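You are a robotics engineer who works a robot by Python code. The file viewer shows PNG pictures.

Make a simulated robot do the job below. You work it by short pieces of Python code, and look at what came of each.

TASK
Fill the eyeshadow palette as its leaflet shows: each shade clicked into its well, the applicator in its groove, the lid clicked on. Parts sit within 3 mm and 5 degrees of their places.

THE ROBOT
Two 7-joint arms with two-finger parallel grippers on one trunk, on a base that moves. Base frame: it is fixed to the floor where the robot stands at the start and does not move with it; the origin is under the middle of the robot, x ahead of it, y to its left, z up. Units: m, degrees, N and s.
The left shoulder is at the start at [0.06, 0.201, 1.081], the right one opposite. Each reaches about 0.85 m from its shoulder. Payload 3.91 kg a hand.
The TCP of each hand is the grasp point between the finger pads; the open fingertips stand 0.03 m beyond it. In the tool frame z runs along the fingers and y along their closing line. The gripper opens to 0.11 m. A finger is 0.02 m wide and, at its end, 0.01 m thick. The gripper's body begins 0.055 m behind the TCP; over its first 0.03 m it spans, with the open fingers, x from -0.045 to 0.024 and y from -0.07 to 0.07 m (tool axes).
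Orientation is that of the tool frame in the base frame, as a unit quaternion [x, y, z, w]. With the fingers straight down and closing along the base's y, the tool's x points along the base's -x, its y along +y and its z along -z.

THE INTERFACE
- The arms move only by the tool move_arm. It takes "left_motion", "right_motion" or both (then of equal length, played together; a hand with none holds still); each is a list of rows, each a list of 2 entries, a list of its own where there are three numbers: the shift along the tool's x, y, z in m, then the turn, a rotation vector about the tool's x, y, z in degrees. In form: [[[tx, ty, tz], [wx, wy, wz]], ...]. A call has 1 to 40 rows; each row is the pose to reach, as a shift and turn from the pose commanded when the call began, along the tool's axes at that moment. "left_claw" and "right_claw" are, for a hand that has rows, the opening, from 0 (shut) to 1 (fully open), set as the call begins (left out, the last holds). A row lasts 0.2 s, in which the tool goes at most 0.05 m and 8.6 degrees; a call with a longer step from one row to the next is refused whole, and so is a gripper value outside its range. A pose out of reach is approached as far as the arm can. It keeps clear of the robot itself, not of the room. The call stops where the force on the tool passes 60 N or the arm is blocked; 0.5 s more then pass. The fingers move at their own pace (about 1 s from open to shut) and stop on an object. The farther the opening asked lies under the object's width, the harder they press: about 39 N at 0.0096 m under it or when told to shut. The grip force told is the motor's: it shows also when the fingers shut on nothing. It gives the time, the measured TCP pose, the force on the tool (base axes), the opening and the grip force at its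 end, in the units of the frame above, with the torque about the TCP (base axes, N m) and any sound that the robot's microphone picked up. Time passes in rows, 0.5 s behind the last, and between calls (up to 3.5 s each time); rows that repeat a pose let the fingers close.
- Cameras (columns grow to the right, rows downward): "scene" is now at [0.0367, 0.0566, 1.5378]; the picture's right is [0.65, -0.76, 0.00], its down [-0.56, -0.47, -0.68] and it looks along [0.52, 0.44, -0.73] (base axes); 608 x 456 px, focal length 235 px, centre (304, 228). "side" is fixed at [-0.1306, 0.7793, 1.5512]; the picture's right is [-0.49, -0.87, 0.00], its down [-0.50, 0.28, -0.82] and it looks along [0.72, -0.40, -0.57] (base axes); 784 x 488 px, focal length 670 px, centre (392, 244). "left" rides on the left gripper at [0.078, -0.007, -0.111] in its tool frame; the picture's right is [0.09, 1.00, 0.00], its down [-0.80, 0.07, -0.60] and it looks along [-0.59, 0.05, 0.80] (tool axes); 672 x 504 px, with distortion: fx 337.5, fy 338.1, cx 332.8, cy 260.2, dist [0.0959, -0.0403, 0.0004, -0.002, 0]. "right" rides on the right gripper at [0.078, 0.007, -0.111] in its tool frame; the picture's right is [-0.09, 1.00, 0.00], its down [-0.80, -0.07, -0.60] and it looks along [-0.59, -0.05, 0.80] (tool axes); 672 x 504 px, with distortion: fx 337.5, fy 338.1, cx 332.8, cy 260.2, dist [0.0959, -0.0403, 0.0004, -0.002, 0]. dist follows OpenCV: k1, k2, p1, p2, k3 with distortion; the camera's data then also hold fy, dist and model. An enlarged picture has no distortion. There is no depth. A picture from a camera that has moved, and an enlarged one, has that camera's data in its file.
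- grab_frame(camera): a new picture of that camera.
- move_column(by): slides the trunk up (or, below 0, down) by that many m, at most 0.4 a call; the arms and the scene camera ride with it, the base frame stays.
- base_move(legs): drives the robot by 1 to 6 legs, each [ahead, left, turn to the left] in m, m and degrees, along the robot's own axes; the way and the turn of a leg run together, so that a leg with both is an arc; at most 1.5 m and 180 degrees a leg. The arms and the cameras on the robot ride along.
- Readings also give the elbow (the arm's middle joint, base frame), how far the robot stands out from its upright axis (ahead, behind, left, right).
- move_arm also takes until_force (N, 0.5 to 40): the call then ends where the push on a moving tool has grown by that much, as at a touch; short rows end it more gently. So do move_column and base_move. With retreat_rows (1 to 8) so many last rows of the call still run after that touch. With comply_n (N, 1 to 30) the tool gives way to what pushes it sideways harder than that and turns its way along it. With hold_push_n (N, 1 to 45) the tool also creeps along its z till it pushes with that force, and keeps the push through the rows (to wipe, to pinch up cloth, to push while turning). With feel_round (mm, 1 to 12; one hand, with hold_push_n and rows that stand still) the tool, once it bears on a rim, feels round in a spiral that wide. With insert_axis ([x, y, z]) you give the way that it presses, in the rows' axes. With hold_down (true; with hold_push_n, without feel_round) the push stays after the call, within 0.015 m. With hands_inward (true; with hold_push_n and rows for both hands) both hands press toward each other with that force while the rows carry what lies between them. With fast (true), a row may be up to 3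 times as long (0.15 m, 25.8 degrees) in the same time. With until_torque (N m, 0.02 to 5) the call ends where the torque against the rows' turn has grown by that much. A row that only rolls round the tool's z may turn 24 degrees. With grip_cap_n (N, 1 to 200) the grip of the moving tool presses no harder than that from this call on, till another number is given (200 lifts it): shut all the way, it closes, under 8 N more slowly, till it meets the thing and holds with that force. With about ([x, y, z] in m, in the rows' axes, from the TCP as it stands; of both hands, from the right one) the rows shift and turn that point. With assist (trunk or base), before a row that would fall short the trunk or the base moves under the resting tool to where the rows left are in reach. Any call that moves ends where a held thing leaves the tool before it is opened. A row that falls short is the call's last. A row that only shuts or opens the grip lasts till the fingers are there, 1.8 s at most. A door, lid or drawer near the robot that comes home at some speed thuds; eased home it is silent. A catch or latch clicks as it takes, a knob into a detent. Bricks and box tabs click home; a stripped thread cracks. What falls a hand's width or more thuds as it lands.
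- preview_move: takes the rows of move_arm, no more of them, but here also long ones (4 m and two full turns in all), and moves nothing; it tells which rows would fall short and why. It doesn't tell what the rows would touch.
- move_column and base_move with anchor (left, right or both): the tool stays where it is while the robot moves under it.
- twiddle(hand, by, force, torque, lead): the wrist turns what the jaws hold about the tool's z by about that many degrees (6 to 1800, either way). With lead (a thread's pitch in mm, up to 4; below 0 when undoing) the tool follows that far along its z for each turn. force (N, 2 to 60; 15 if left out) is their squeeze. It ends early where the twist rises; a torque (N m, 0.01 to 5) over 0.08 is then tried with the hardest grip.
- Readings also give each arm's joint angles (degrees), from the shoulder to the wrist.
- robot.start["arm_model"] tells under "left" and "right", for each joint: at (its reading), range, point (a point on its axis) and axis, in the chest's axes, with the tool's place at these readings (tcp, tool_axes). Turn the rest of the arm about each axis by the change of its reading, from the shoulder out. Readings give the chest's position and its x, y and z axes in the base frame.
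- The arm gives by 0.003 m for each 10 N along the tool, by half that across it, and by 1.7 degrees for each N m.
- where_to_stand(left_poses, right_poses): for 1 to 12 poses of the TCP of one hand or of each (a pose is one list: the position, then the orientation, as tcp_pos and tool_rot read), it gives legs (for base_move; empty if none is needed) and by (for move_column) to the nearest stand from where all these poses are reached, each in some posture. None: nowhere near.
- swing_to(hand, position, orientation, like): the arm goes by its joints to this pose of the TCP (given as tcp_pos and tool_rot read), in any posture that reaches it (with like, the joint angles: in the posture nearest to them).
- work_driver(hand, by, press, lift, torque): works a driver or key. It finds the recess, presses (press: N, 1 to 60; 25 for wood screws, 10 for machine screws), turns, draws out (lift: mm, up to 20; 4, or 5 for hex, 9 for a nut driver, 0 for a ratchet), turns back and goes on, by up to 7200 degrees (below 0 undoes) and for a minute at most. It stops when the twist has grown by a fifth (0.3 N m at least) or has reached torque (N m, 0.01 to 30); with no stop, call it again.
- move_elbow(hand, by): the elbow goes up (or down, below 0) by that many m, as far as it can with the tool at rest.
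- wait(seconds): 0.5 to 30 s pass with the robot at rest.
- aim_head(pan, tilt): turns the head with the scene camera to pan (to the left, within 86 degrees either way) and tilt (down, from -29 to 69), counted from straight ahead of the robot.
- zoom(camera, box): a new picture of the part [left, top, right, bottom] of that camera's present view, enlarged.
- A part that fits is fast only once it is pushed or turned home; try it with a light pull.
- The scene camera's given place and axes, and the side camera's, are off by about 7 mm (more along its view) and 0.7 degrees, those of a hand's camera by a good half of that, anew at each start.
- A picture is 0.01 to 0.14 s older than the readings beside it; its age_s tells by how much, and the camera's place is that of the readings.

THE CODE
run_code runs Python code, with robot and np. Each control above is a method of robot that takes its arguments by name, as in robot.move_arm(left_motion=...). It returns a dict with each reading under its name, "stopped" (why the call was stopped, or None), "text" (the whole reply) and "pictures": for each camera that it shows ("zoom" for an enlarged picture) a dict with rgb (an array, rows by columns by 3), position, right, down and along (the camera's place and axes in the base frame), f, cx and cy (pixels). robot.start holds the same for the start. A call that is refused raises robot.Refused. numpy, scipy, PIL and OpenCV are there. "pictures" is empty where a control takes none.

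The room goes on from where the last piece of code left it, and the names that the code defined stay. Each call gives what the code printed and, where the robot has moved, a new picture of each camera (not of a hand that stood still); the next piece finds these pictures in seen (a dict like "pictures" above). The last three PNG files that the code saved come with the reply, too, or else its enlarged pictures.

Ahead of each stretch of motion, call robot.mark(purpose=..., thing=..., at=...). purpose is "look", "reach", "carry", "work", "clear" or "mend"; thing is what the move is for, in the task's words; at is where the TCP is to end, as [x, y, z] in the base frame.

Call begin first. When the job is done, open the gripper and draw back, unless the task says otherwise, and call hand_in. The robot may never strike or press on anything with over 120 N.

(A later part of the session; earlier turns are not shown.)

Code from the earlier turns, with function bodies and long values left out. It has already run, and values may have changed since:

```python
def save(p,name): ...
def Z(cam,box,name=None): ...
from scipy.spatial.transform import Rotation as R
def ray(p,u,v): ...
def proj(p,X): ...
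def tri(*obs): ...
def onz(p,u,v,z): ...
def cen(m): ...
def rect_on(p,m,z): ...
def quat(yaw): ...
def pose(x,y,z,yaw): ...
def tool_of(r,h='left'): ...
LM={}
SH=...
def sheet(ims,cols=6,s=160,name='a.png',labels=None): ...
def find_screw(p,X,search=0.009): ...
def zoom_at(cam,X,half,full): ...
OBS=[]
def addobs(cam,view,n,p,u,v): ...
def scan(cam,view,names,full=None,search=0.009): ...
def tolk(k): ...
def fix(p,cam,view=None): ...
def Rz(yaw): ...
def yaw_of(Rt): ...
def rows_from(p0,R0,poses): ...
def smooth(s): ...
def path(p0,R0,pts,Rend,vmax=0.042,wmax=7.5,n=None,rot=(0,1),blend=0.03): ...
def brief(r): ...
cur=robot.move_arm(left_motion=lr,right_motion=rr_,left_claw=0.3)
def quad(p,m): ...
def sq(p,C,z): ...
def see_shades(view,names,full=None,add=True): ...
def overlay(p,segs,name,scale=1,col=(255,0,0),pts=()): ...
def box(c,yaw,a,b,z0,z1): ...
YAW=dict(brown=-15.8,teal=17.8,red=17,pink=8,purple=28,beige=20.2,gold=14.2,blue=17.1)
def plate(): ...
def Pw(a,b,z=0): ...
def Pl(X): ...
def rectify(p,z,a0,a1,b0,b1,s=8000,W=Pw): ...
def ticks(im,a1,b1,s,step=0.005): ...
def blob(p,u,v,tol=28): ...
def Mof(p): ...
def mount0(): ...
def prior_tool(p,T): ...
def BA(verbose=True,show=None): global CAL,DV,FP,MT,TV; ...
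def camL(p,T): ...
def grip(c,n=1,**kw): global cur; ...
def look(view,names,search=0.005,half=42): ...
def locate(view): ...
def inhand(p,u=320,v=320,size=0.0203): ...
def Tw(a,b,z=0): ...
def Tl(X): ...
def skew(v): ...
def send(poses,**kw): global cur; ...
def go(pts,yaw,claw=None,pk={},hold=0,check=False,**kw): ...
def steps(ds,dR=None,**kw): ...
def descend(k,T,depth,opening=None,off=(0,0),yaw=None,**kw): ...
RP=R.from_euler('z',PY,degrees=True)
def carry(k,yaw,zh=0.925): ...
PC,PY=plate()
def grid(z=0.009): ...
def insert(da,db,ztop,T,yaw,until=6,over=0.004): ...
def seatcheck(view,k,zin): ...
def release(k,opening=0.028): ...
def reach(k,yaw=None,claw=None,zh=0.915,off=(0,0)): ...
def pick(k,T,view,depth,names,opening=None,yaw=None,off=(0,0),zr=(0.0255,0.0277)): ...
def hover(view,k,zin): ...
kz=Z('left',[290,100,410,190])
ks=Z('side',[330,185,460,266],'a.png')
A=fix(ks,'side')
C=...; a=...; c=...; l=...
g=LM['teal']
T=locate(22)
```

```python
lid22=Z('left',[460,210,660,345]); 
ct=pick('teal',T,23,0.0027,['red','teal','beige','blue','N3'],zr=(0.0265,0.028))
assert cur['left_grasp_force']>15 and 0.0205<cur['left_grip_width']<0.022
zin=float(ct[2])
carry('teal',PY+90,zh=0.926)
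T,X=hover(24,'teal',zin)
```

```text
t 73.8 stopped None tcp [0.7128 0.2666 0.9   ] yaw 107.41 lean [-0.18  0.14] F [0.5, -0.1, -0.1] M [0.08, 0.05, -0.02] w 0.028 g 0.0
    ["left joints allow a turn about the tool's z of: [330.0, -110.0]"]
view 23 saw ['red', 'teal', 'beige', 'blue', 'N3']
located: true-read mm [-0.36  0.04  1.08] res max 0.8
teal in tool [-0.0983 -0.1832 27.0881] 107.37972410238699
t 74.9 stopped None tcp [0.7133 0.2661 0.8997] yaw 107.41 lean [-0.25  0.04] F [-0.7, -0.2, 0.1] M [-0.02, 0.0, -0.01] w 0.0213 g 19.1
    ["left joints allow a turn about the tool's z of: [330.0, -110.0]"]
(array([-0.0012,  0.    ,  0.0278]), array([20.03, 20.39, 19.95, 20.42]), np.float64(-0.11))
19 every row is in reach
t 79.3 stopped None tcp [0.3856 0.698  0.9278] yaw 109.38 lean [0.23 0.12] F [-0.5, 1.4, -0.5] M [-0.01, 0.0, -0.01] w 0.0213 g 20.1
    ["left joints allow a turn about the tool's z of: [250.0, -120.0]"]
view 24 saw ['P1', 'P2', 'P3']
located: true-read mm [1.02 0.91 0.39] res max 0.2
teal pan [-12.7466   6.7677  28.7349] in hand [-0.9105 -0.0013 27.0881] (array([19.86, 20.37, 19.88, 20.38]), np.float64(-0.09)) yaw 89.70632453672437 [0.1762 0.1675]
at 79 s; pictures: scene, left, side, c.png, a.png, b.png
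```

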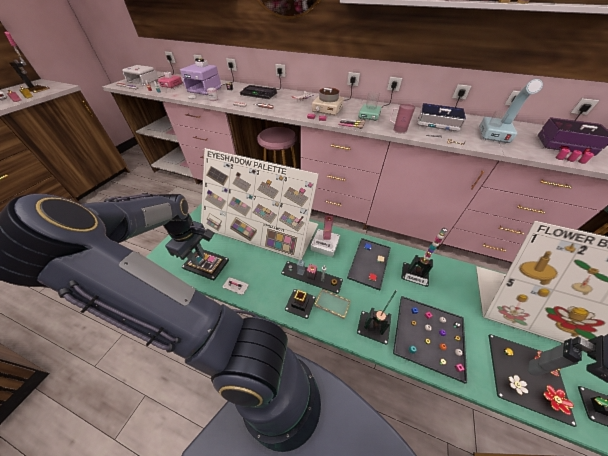

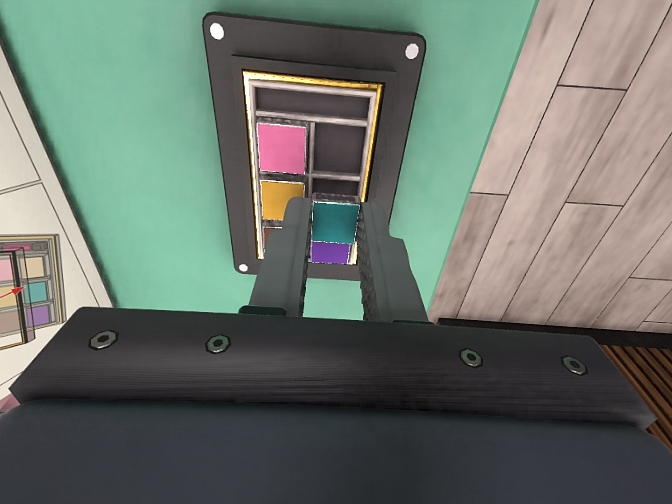

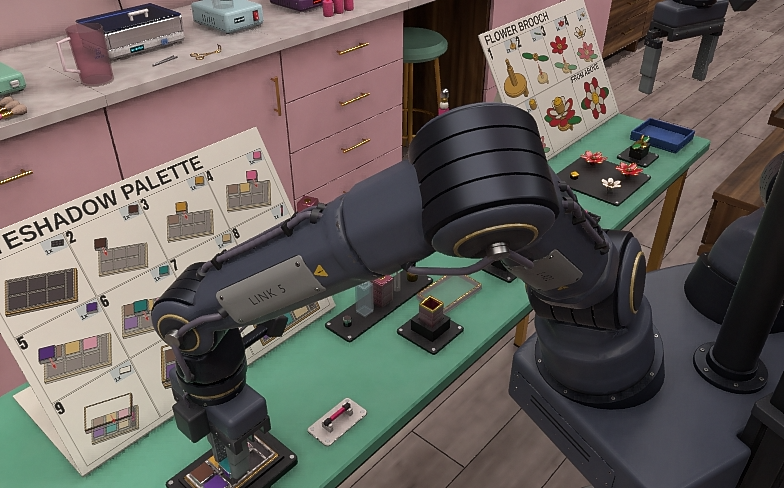

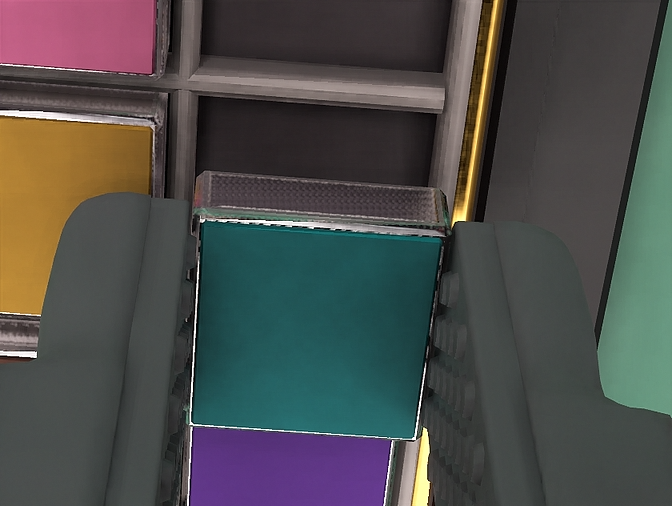

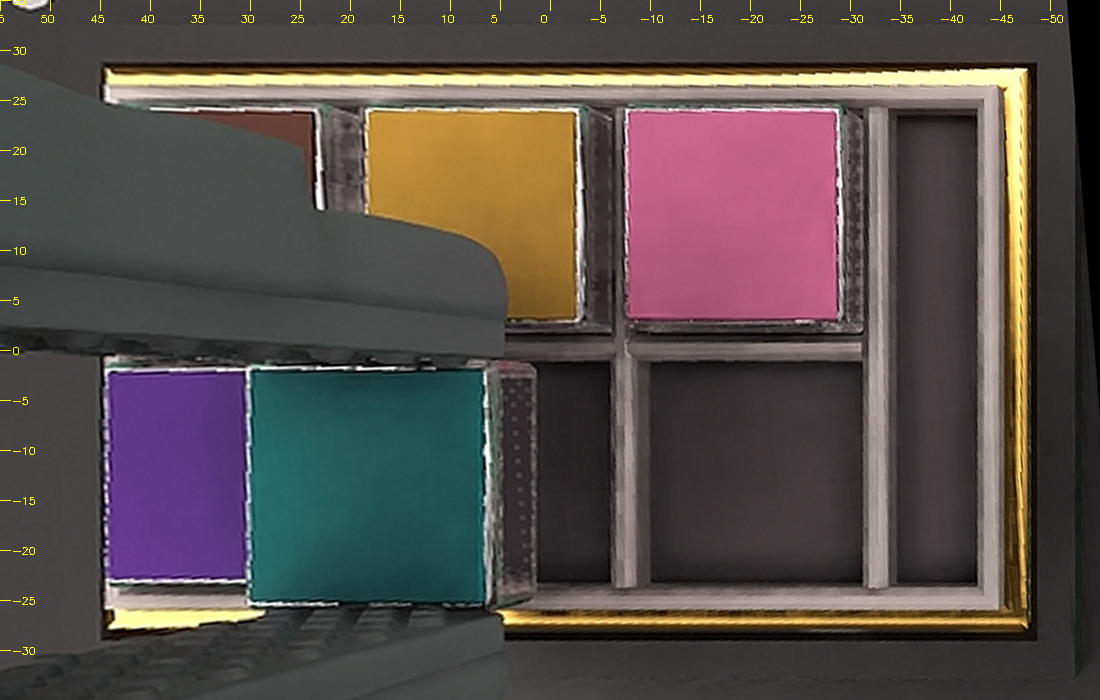

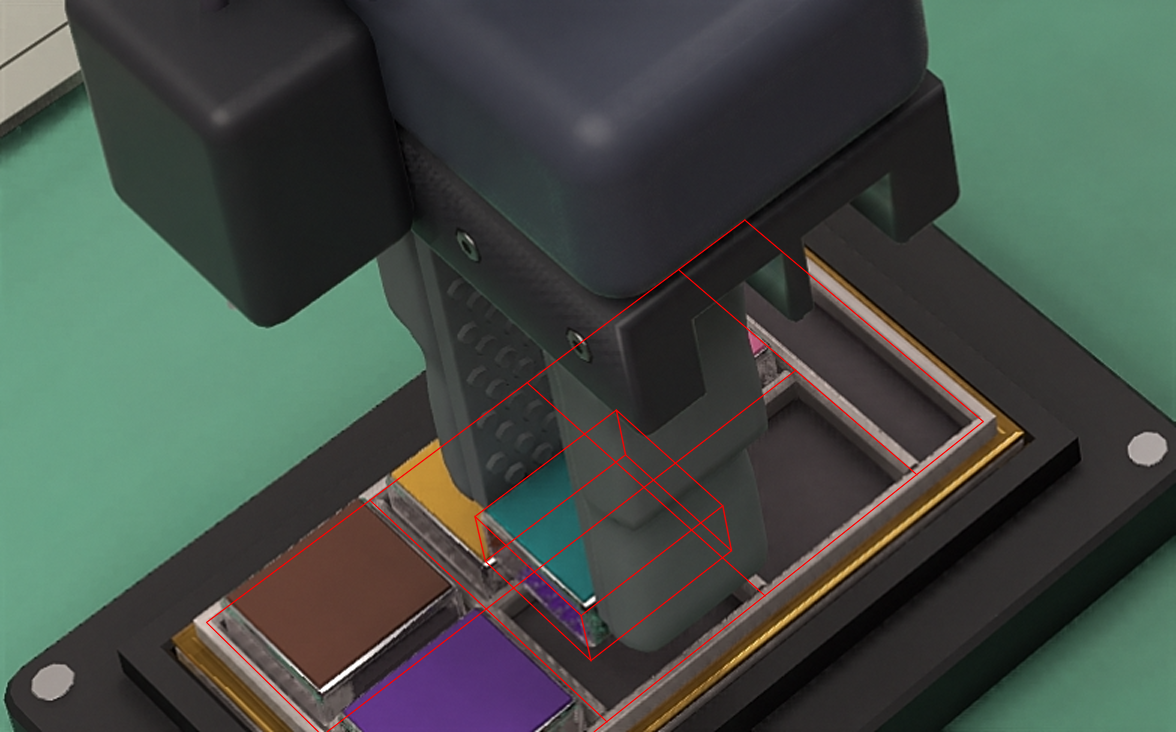

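```python
print(cur['left_elbow'],cur['left_joint angles'])
def lower(da,db,dz,T,yaw,until=3):
    d=RP.apply([da,db,0]); dR=R.from_euler('z',yaw-yaw_of(T[1]),degrees=True)
    zs=[0.0025]
    while zs[-1]<dz-0.0005: zs.append(min(dz,zs[-1]+(0.0025 if zs[-1]<dz-0.005 else 0.001)))
    return steps([d+[0,0,-z] for z in zs],dR,until_force=until)
lower(0.0002,-0.0014,T[0][2]-0.9160,T,PY+90)
T=seatcheck(25,'teal',zin)
```

```text
[0.2053, 0.5167, 1.3108] [-55.7, -29.3, -114.4, 98.8, -43.2, 55.2, 64.6]
t 81.4 stopped stopped in row 8 (left hand): the force on the tool changed by as much as was asked; the commanded pose now lies on the row's line, as far along as the tool got tcp [0.3866 0.6979 0.9161] yaw 109.79 lean [0.23 0.12] F [0.5, -0.3, -0.3] M [0.01, 0.0, -0.03] w 0.0213 g 19.5
    ["left joints allow a turn about the tool's z of: [250.0, -120.0]", "stopped in row 8 (left hand): the force on the tool changed by as much as was asked; the commanded pose now lies on the row's line, as far along as the tool got"]
view 25 saw ['P1', 'P2', 'P3']
located: true-read mm [-0.21  0.15 -0.11] res max 0.4
teal top in palette frame [-13.2313   6.0378  16.5382] in hand [-0.925  -0.0246 27.0881] (array([19.94, 20.36, 19.91, 20.35]), np.float64(-0.06))
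at 81 s; pictures: scene, left, side, a.png, b.png
```

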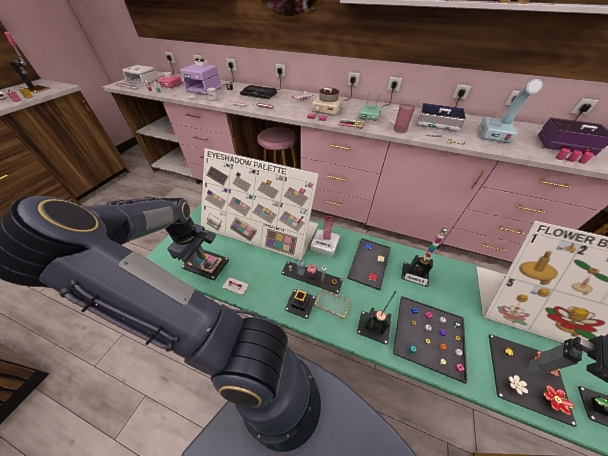

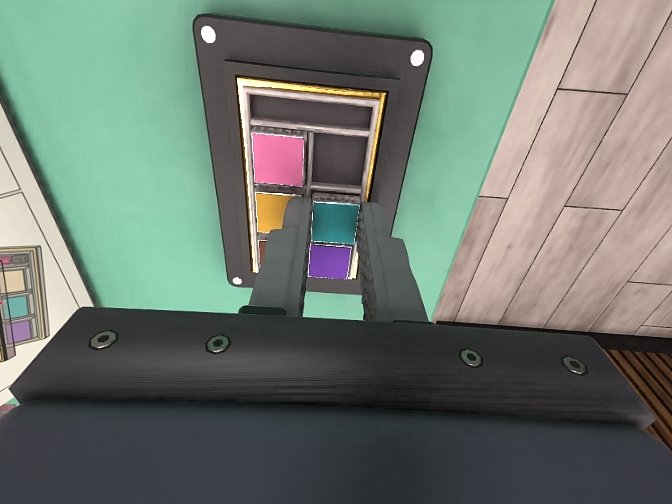

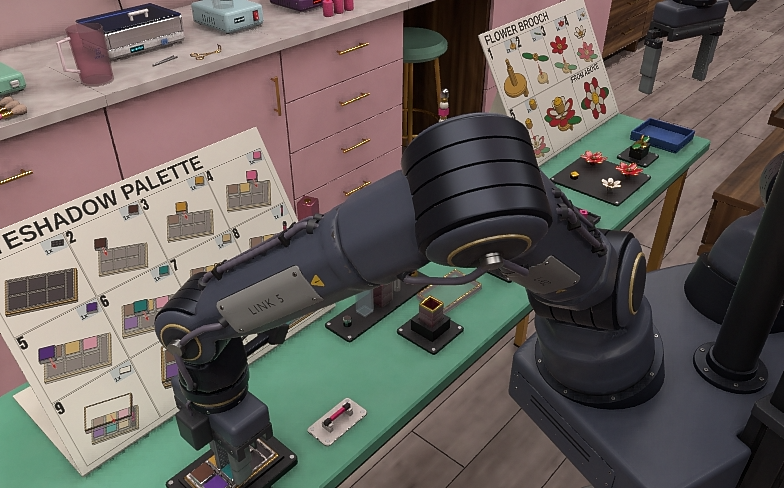

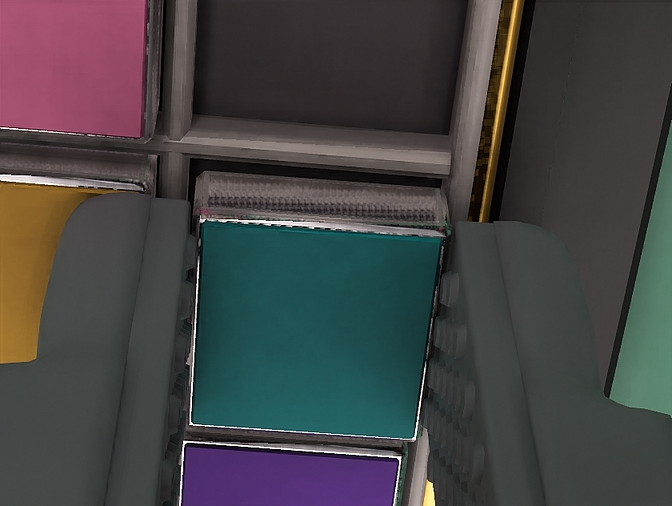

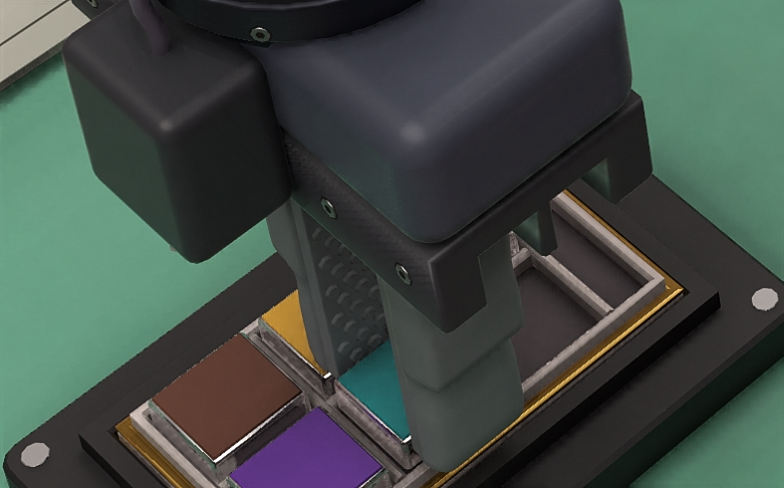

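```python
steps([RP.apply([0.0006,-0.0006,0])])
grip(0.026/0.11)
look(26,['P1','P2','P3','P4']); T=locate(26)
h=Z('left',[275,160,403,256],'a.png'); hs=Z('side',[165,407,295,488],'b.png')
C,mid=quad(h,blob(h,320,320))
for z in (0.0141,0.015,0.016): 
    c,l,a=sq(camL(h,T),C,PC[2]+z); print(Pl(c)*1000,l,a-PY)
print(Pl(T[0])*1000)
```

```text
t 81.8 stopped None tcp [0.3868 0.6978 0.916 ] yaw 109.79 lean [0.23 0.12] F [-0.1, 1.2, 3.1] M [0.02, -0.02, 0.01] w 0.0212 g 19.7
    ["left joints allow a turn about the tool's z of: [250.0, -120.0]"]
t 82.6 stopped None tcp [0.386  0.6968 0.9151] yaw 109.79 lean [0.13 0.19] F [-1.1, -0.3, 2.1] M [0.03, 0.0, 0.02] w 0.026 g 0.1
    ["left joints allow a turn about the tool's z of: [250.0, -120.0]"]
view 26 saw ['P1', 'P2', 'P3']
located: true-read mm [0.57 0.47 0.83] res max 0.4
[-12.0251   5.7547  14.1   ] [19.9  20.35 20.   20.26] 0.23392060876573595
[-11.9871   5.237   15.    ] [19.77 20.21 19.87 20.13] 0.23392060876573595
[-11.9449   4.6618  16.    ] [19.63 20.07 19.72 19.98] 0.23392060876573595
[-13.4552   4.2854  43.5643]
at 83 s; pictures: scene, left, side, a.png, b.png
```

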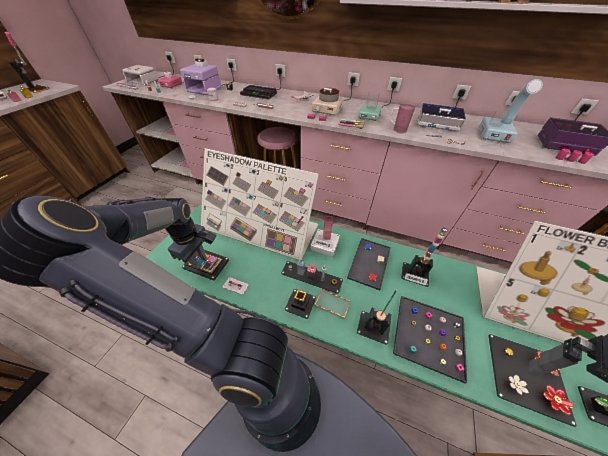

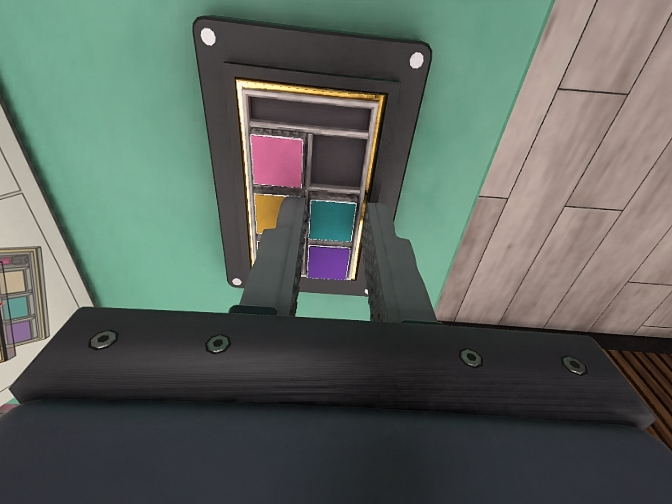

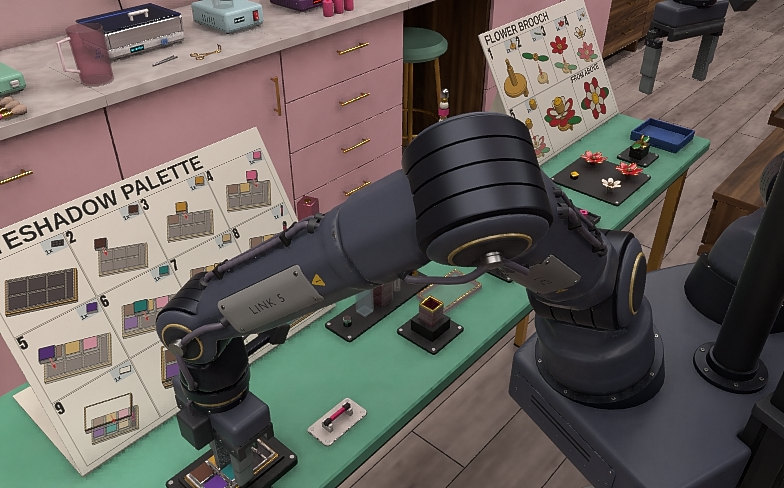

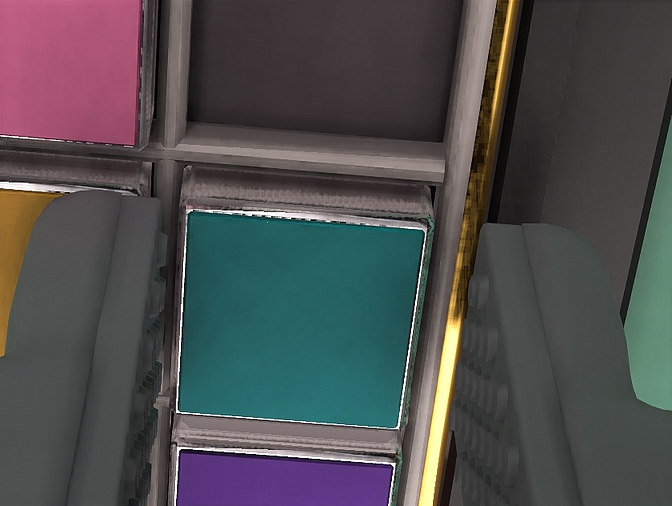

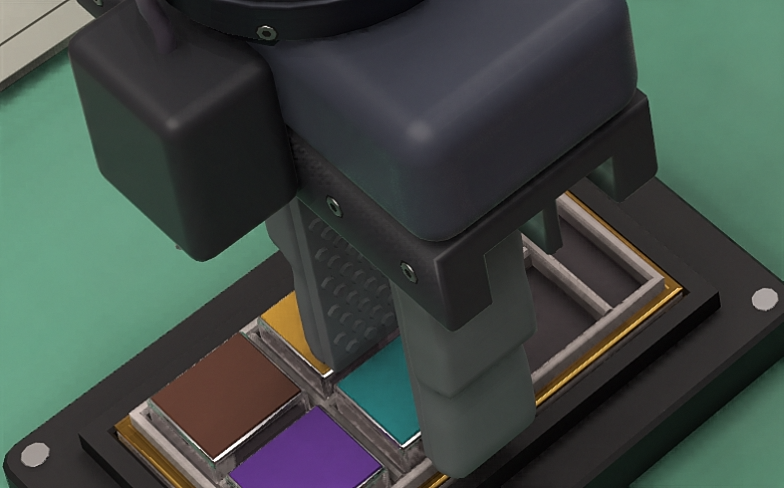

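```python
def presshome(thing,T,a,b,ztop=0.0141,up=0.005,until=12):
    tgt=Pw(a,b,ztop+0.03); d=tgt-T[0]; d[2]=0
    robot.mark(purpose='work',thing=thing,at=[float(x) for x in tgt])
    steps([d*0.3+[0,0,up*0.7],d+[0,0,up]])
    tot=T[0][2]+up-tgt[2]+0.004
    zs=[0,0,0.001]+list(np.arange(0.0025,tot+0.0007,0.0013))
    return steps([[0,0,-z] for z in zs],left_claw=0.0,until_force=until)
presshome('teal shade',T,-0.0125,0.0054)
look(27,['P1','P2','P3','P4']); T=locate(27); print(Pl(T[0])*1000)
h=Z('left',[275,160,403,256],'a.png'); hs=Z('side',[165,407,295,488],'b.png')
```

```text
t 83.2 stopped None tcp [0.3881 0.6983 0.9193] yaw 109.79 lean [0.23 0.12] F [-0.1, 0.0, 0.3] M [0.03, 0.01, 0.01] w 0.0257 g 0.0
    ["left joints allow a turn about the tool's z of: [250.0, -120.0]"]
t 85.6 stopped None tcp [0.3869 0.6996 0.9161] yaw 109.79 lean [0.13 0.19] F [-1.1, -1.0, 9.4] M [-0.06, 0.05, 0.01] w 0.0 g 30.1
    ["left joints allow a turn about the tool's z of: [250.0, -120.0]", 'heard: snap']
view 27 saw ['P1', 'P2', 'P3']
located: true-read mm [ 0.61 -0.34 -0.21] res max 0.4
[-11.9008   5.8404  43.5292]
at 86 s; pictures: scene, left, side, a.png, b.png
```

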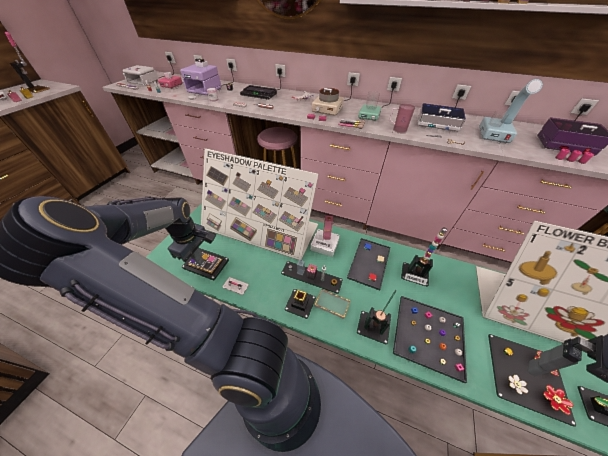

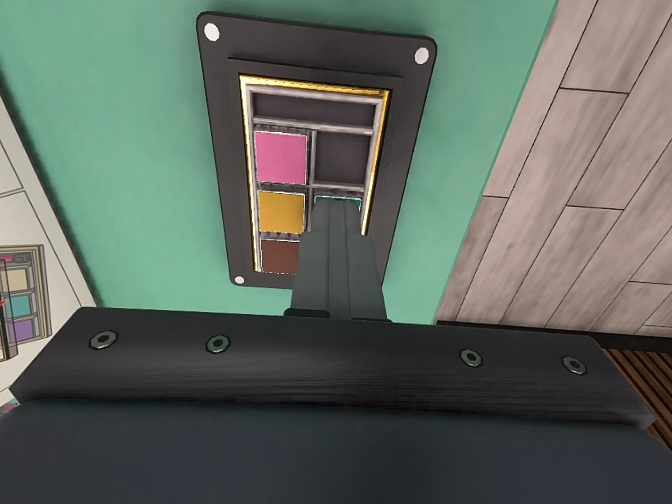

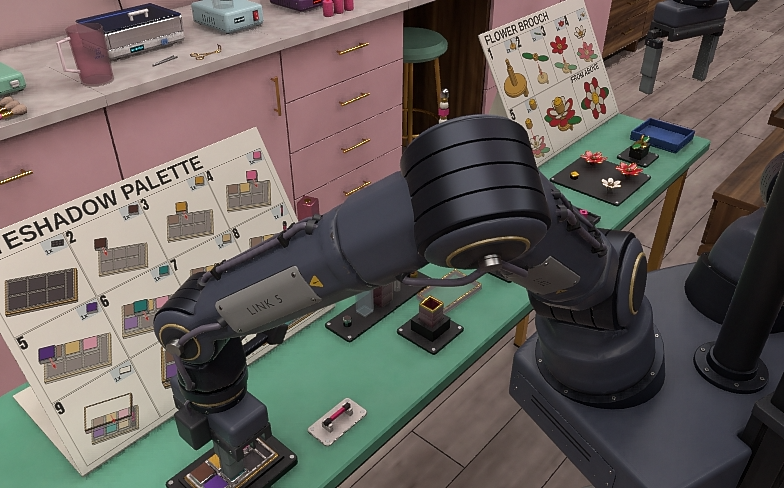

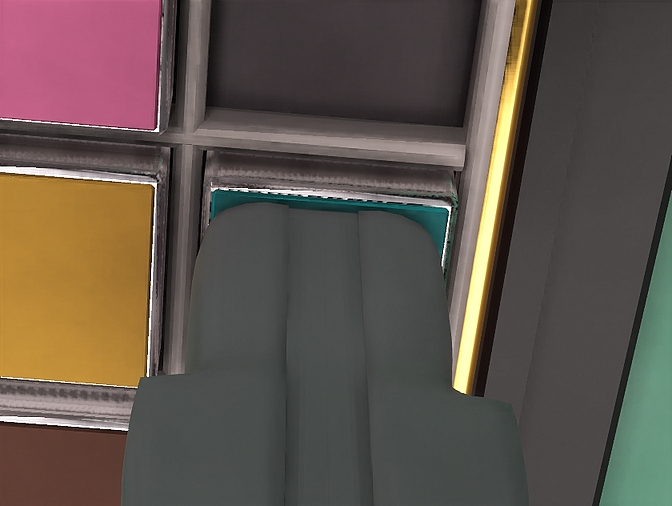

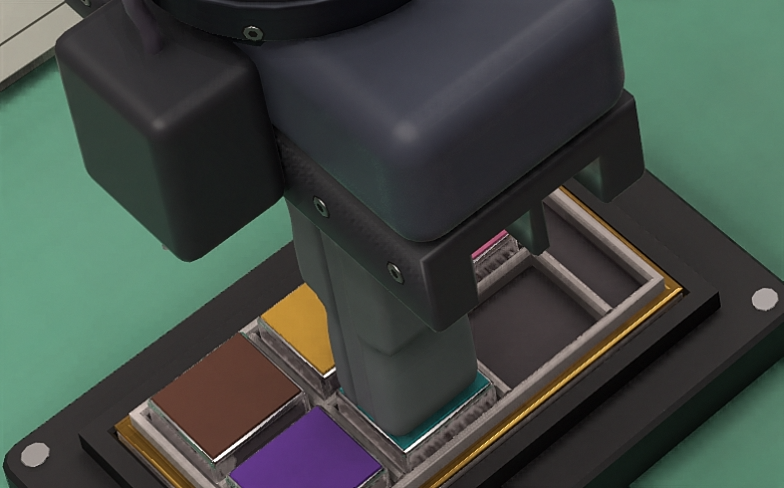

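```python
full=robot.grab_frame(camera='scene')['pictures']['scene']
p=zoom_at('scene',LM['beige'],30,full); A=fix(p,'scene')
for k in ['beige','red','blue']:
    u,v=proj(A,LM[k])[0]; C,mid=quad(p,blob(p,u,v)); c,l,a=sq(A,C,LM[k][2]); print(k,c,l,a,(c-LM[k])*1000)
    assert np.linalg.norm(c-LM[k])<0.005
reach('beige',claw=0.028/0.11)
print(cur['left_elbow'],cur['left_joint angles'])
look(28,['red','beige','blue','Q4']); T=locate(28)
print('beige in tool',T[1].inv().apply(LM['beige']-T[0])*1000,yaw_of(T[1]))
k1=Z('left',[215,100,415,250],'a.png'); ps1=Z('side',[165,407,295,488],'c.png')
```

```text
beige [0.8065 0.2515 0.874 ] [20.1  19.89 20.14 20.29] 19.86 [0.1309 0.0527 0.    ]
red [0.7237 0.2364 0.874 ] [19.97 19.97 19.96 19.81] 16.97 [0.0938 0.0317 0.    ]
blue [0.8259 0.3133 0.874 ] [19.84 19.5  19.73 20.04] 16.8 [0.1978 0.0993 0.    ]
21 every row is in reach
t 90.3 stopped None tcp [0.8064 0.251  0.9145] yaw 20.15 lean [-0.25  0.07] F [-0.6, 0.2, -0.3] M [-0.01, -0.05, 0.01] w 0.0277 g 0.0
    ["left joints allow a turn about the tool's z of: [230.0, -180.0]"]
[0.5531, 0.2607, 1.303] [-21.6, 54.1, -28.5, 76.2, 3.3, 54.8, 22.1]
view 28 saw ['beige']
located: true-read mm [0.27 0.67 0.57] res max 0.1
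beige in tool [ 0.197  -0.2211 41.0759] 20.204337614633538
at 90 s; pictures: scene, left, side, a.png, c.png
```

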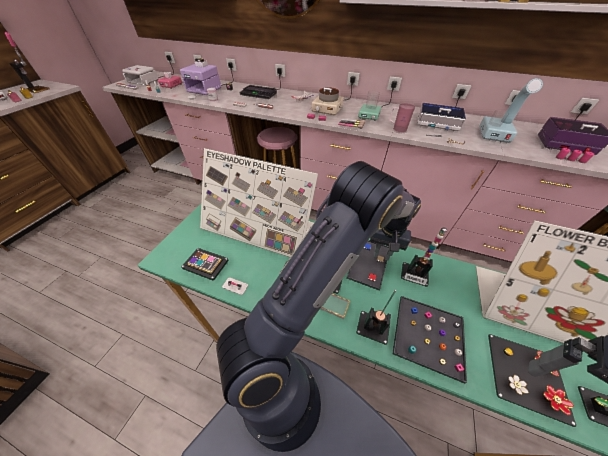

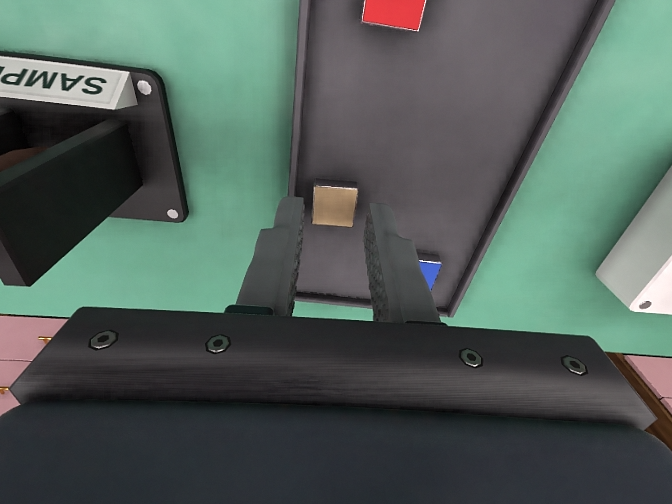

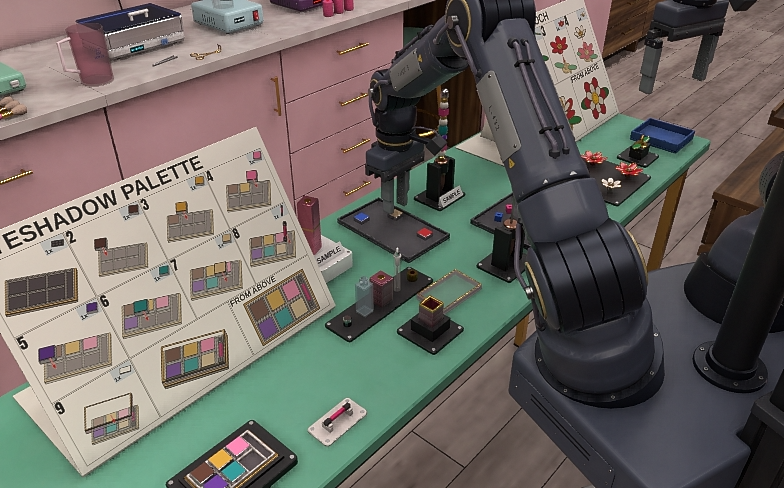

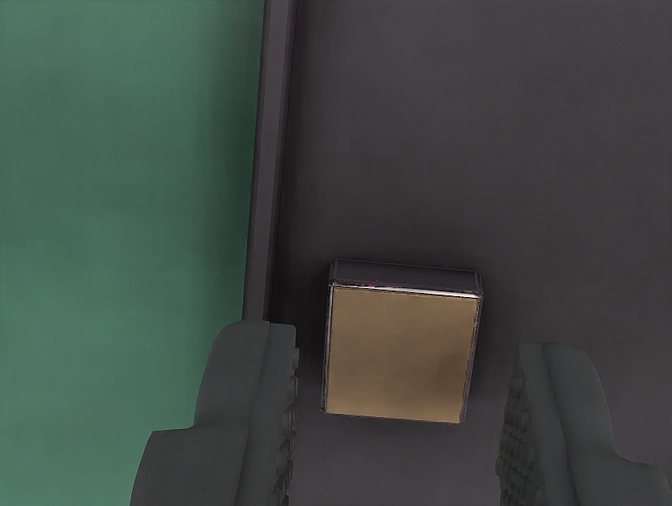

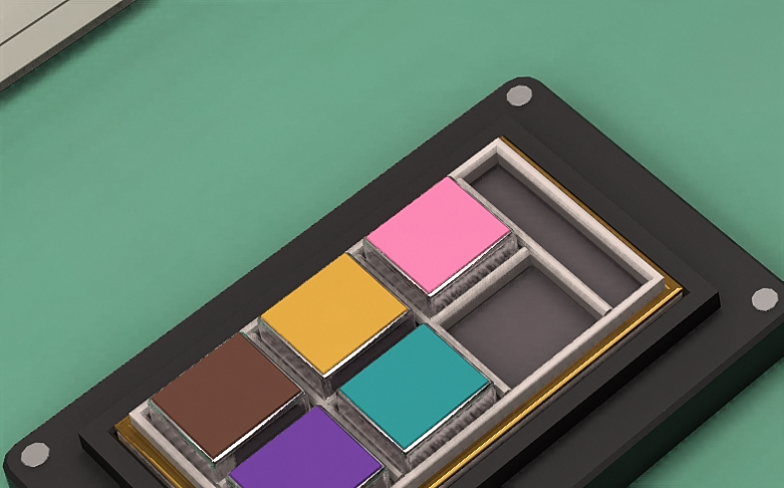

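```python
ct=pick('beige',T,29,0.0029,['red','beige','blue'],zr=(0.0263,0.028))
assert cur['left_grasp_force']>15 and 0.0205<cur['left_grip_width']<0.022
zin=float(ct[2])
carry('beige',PY,zh=0.926)
print(cur['left_elbow'],cur['left_joint angles'])
T,X=hover(30,'beige',zin)
```

```text
t 91.3 stopped None tcp [0.8072 0.2509 0.9022] yaw 20.28 lean [-0.13  0.09] F [-0.3, 0.2, -0.7] M [-0.01, 0.02, -0.03] w 0.0277 g 0.1
    ["left joints allow a turn about the tool's z of: [230.0, -180.0]"]
view 29 saw []
located: true-read mm [-0.52  0.68 -0.45] res max None
beige in tool [ 0.2524 -0.1013 27.7507] 20.26334831094051
t 92.0 stopped None tcp [0.8067 0.2507 0.9024] yaw 20.28 lean [-0.25  0.07] F [0.1, 0.3, -0.2] M [0.01, -0.04, 0.02] w 0.0211 g 20.3
    ["left joints allow a turn about the tool's z of: [230.0, -180.0]"]
(array([ 0.0003, -0.    ,  0.028 ]), array([20.04, 20.44, 19.86, 20.47]), np.float64(-0.35))
20 every row is in reach
t 96.6 stopped None tcp [0.3944 0.6754 0.9253] yaw 19.58 lean [ 0.13 -0.09] F [-0.3, -0.5, 0.5] M [-0.01, 0.01, 0.03] w 0.0211 g 19.5
    ["left joints allow a turn about the tool's z of: [170.0, -210.0]"]
[0.2069, 0.5115, 1.319] [-54.7, -27.5, -112.8, 103.4, -43.4, 53.3, -21.8]
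view 30 saw ['P2', 'P3', 'P4', 'A1', 'A2']
located: true-read mm [ 0.49 -0.32  0.87] res max 0.8
beige pan [-13.3128 -19.5553  26.0502] in hand [ 0.339  -0.0793 27.7507] (array([20.03, 20.36, 19.93, 20.5 ]), np.float64(-0.45)) yaw -0.03458169951684553 [ 0.1714 -0.079 ]
at 97 s; pictures: scene, left, side, c.png, a.png, b.png
```

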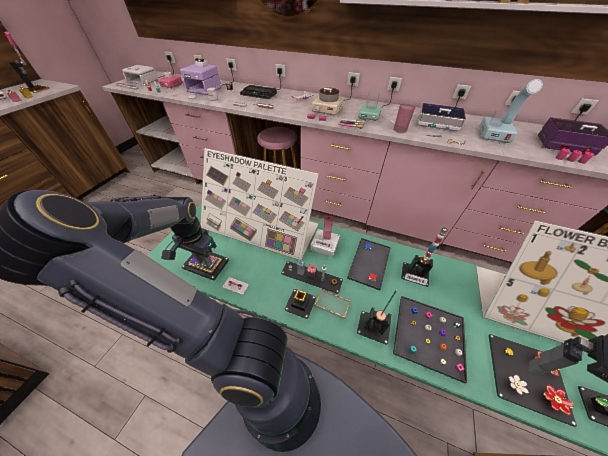

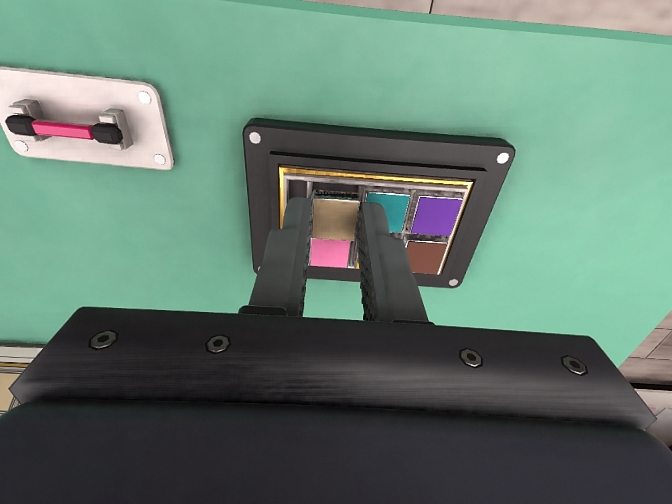

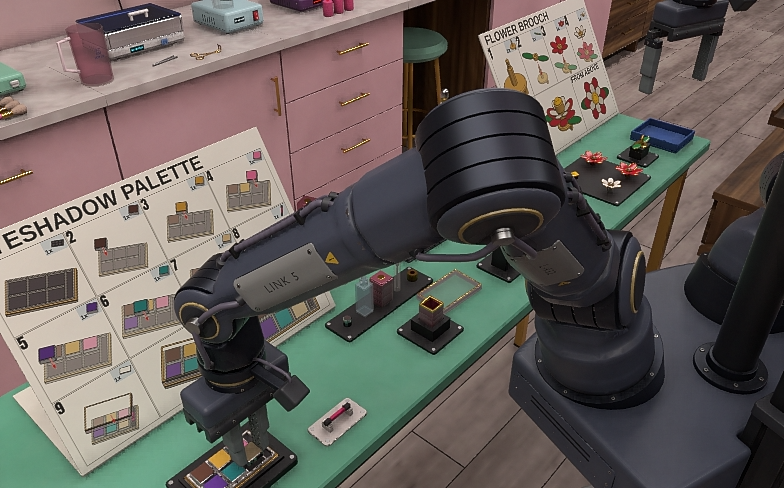

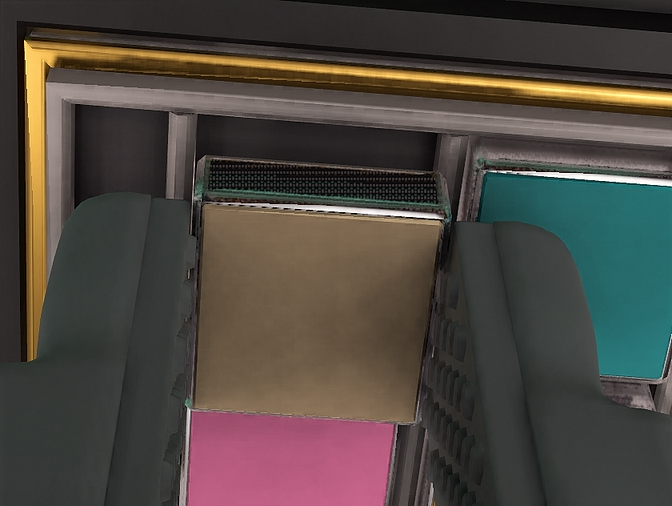

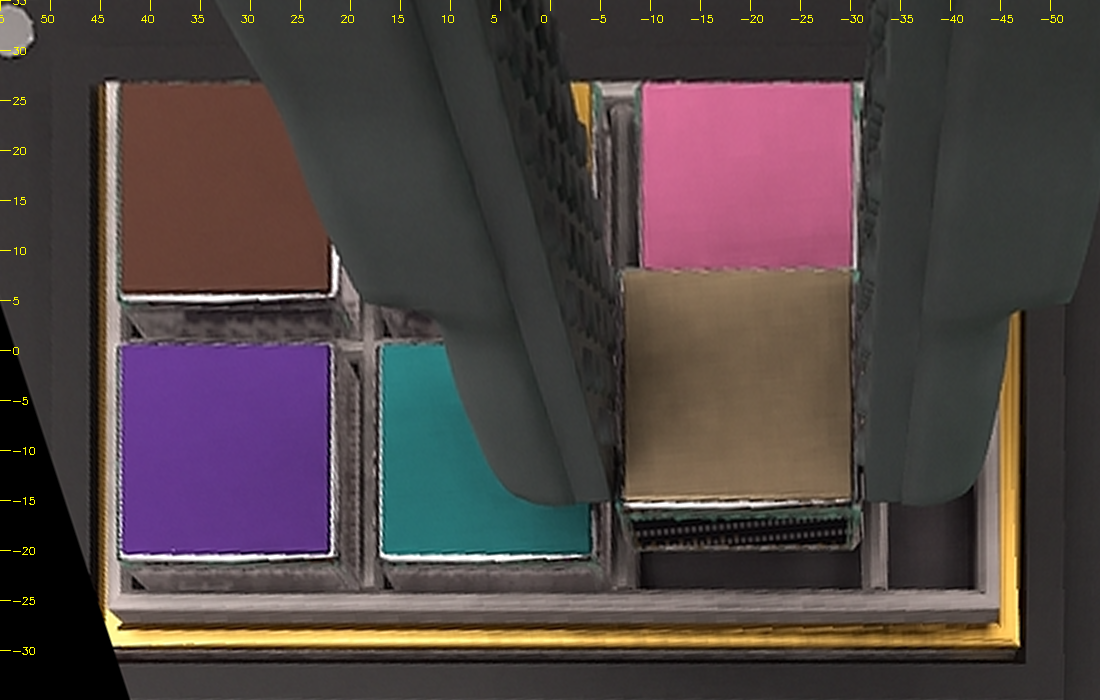

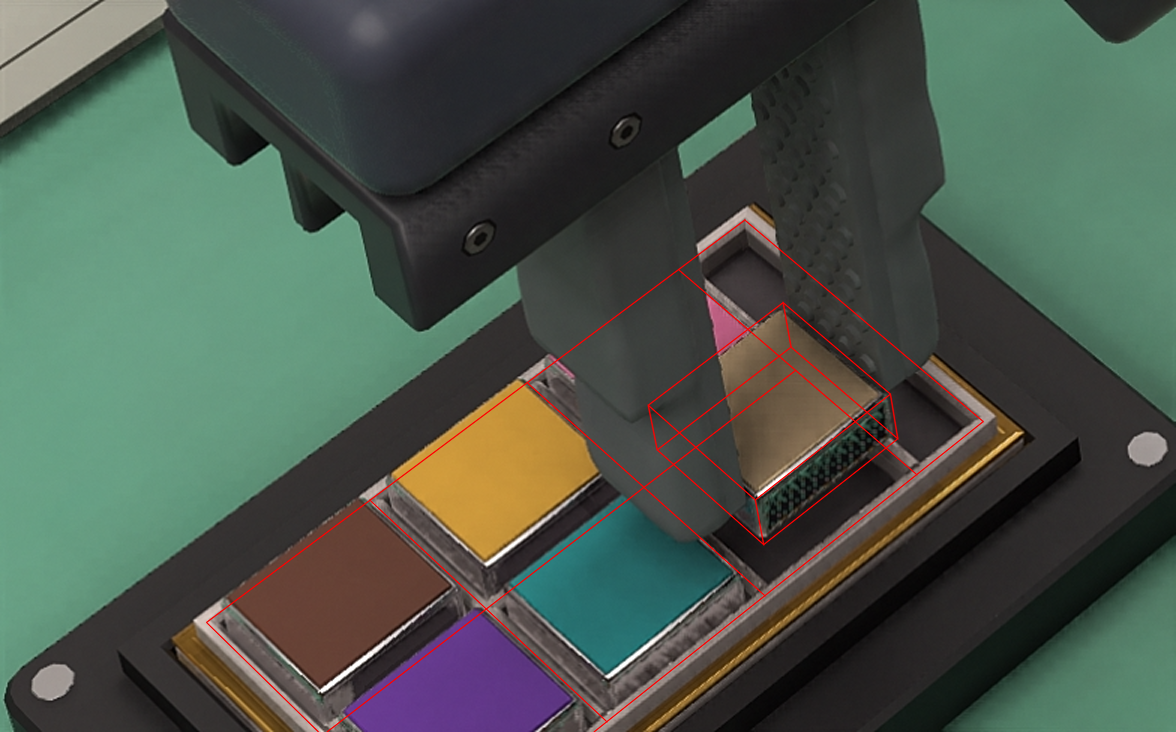

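```python
ap30=Z('left',[0,60,180,195],'c.png')
lower(0.0009,-0.00025,T[0][2]-0.9166,T,PY-0.35)
T=seatcheck(31,'beige',zin); save(ap30,'c.png')
```

```text
t 98.2 stopped None tcp [0.3963 0.6767 0.9167] yaw 19.11 lean [ 0.04 -0.23] F [-0.3, -0.7, 1.7] M [-0.03, 0.01, 0.02] w 0.0211 g 20.1
    ["left joints allow a turn about the tool's z of: [170.0, -210.0]"]
view 31 saw ['P2', 'P3', 'P4']
located: true-read mm [ 0.09 -0.48  0.23] res max 0.8
beige top in palette frame [-11.5621 -19.0194  16.8157] in hand [ 0.3456 -0.0999 27.7507] (array([20.  , 20.39, 19.96, 20.49]), np.float64(-0.41))
at 98 s; pictures: scene, left, side, a.png, b.png, c.png
```

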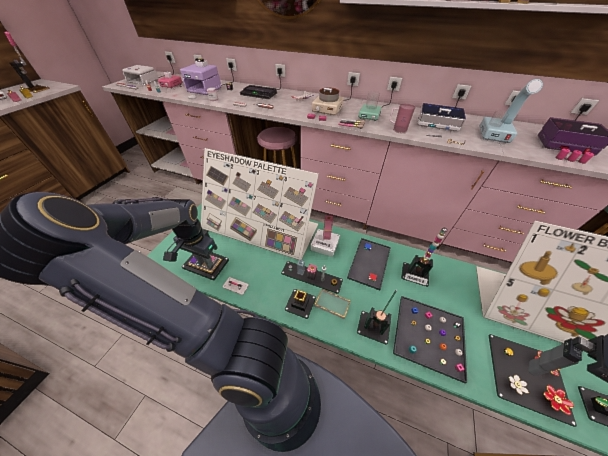

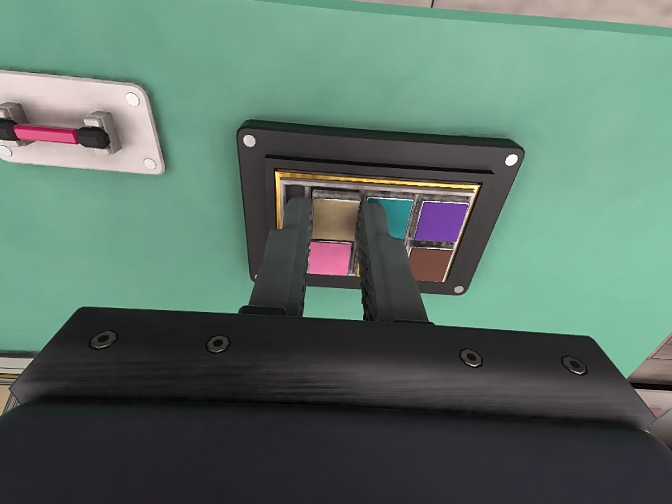

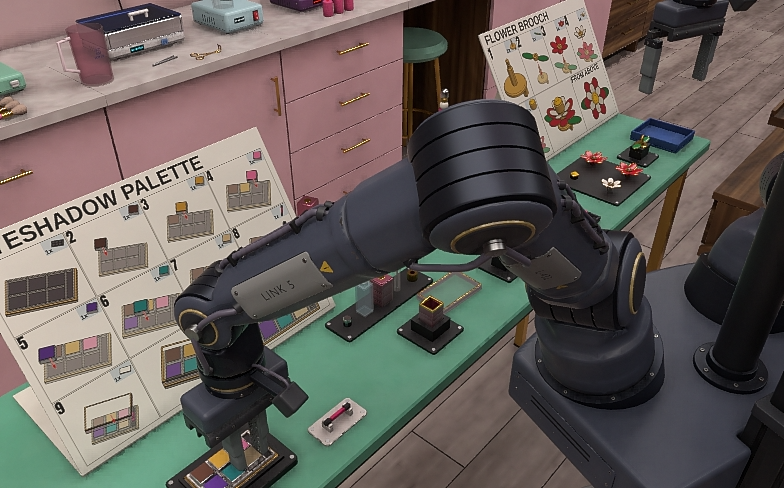

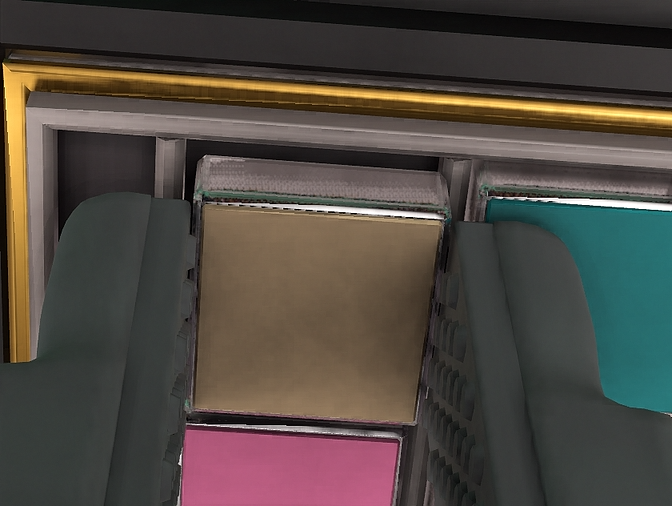

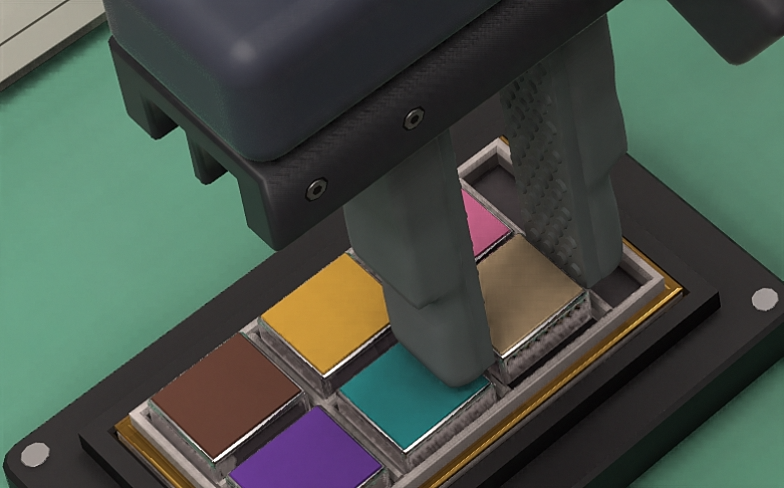

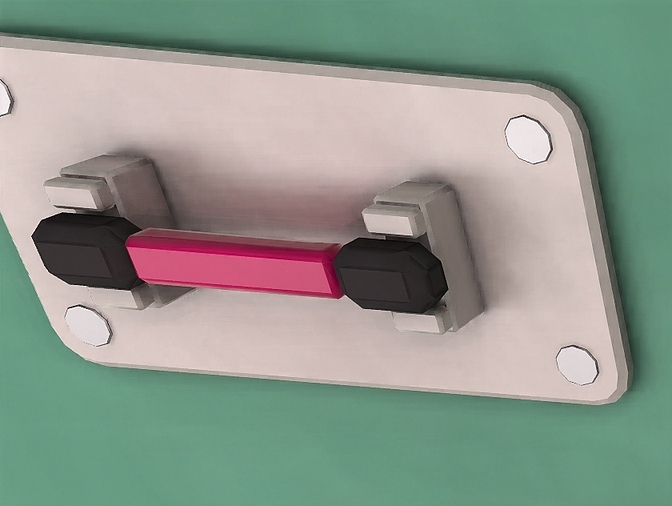

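```python
steps([RP.apply([-0.0008,-0.0007,0])])
look(32,['P1','P2','P3','P4']); T=locate(32); X=Pl(T[0]+T[1].apply([0.00034,-0.0001,zin])); print(X*1000)
assert abs(X[0]+0.01245)<0.0008 and abs(X[1]+0.0198)<0.0008
grip(0.026/0.11)
look(33,['P1','P2','P3','P4']); T=locate(33)
h=Z('left',[275,160,403,256],'a.png'); hs=Z('side',[165,407,295,488],'b.png')
C,mid=quad(h,blob(h,320,320)); u,v=proj(fix(hs,'side'),Pw(-0.0125,-0.0198,0.015))[0]
for z in (0.0141,0.015,0.016): 
    c,l,a=sq(camL(h,T),C,PC[2]+z); print(Pl(c)*1000,l,a-PY)
print(Pl(T[0])*1000)
```

```text
t 98.5 stopped None tcp [0.3962 0.6767 0.9166] yaw 19.11 lean [ 0.04 -0.23] F [-0.9, -0.5, 1.9] M [0.03, -0.02, -0.01] w 0.0211 g 19.6
    ["left joints allow a turn about the tool's z of: [170.0, -210.0]"]
view 32 saw ['P2', 'P3', 'P4']
located: true-read mm [ 0.15 -0.49  0.24] res max 0.8
[-11.6076 -19.0208  16.7284]
Traceback (most recent call last):
  File "code46", line 4, in <module>
    assert abs(X[0]+0.01245)<0.0008 and abs(X[1]+0.0198)<0.0008
           ^^^^^^^^^^^^^^^^^^^^^^^^^^^^^^^^^^^^^^^^^^^^^^^^^^^^
AssertionError
at 99 s; pictures: scene, side, 428_zoom.png, 429_zoom.png, 430_zoom.png
```

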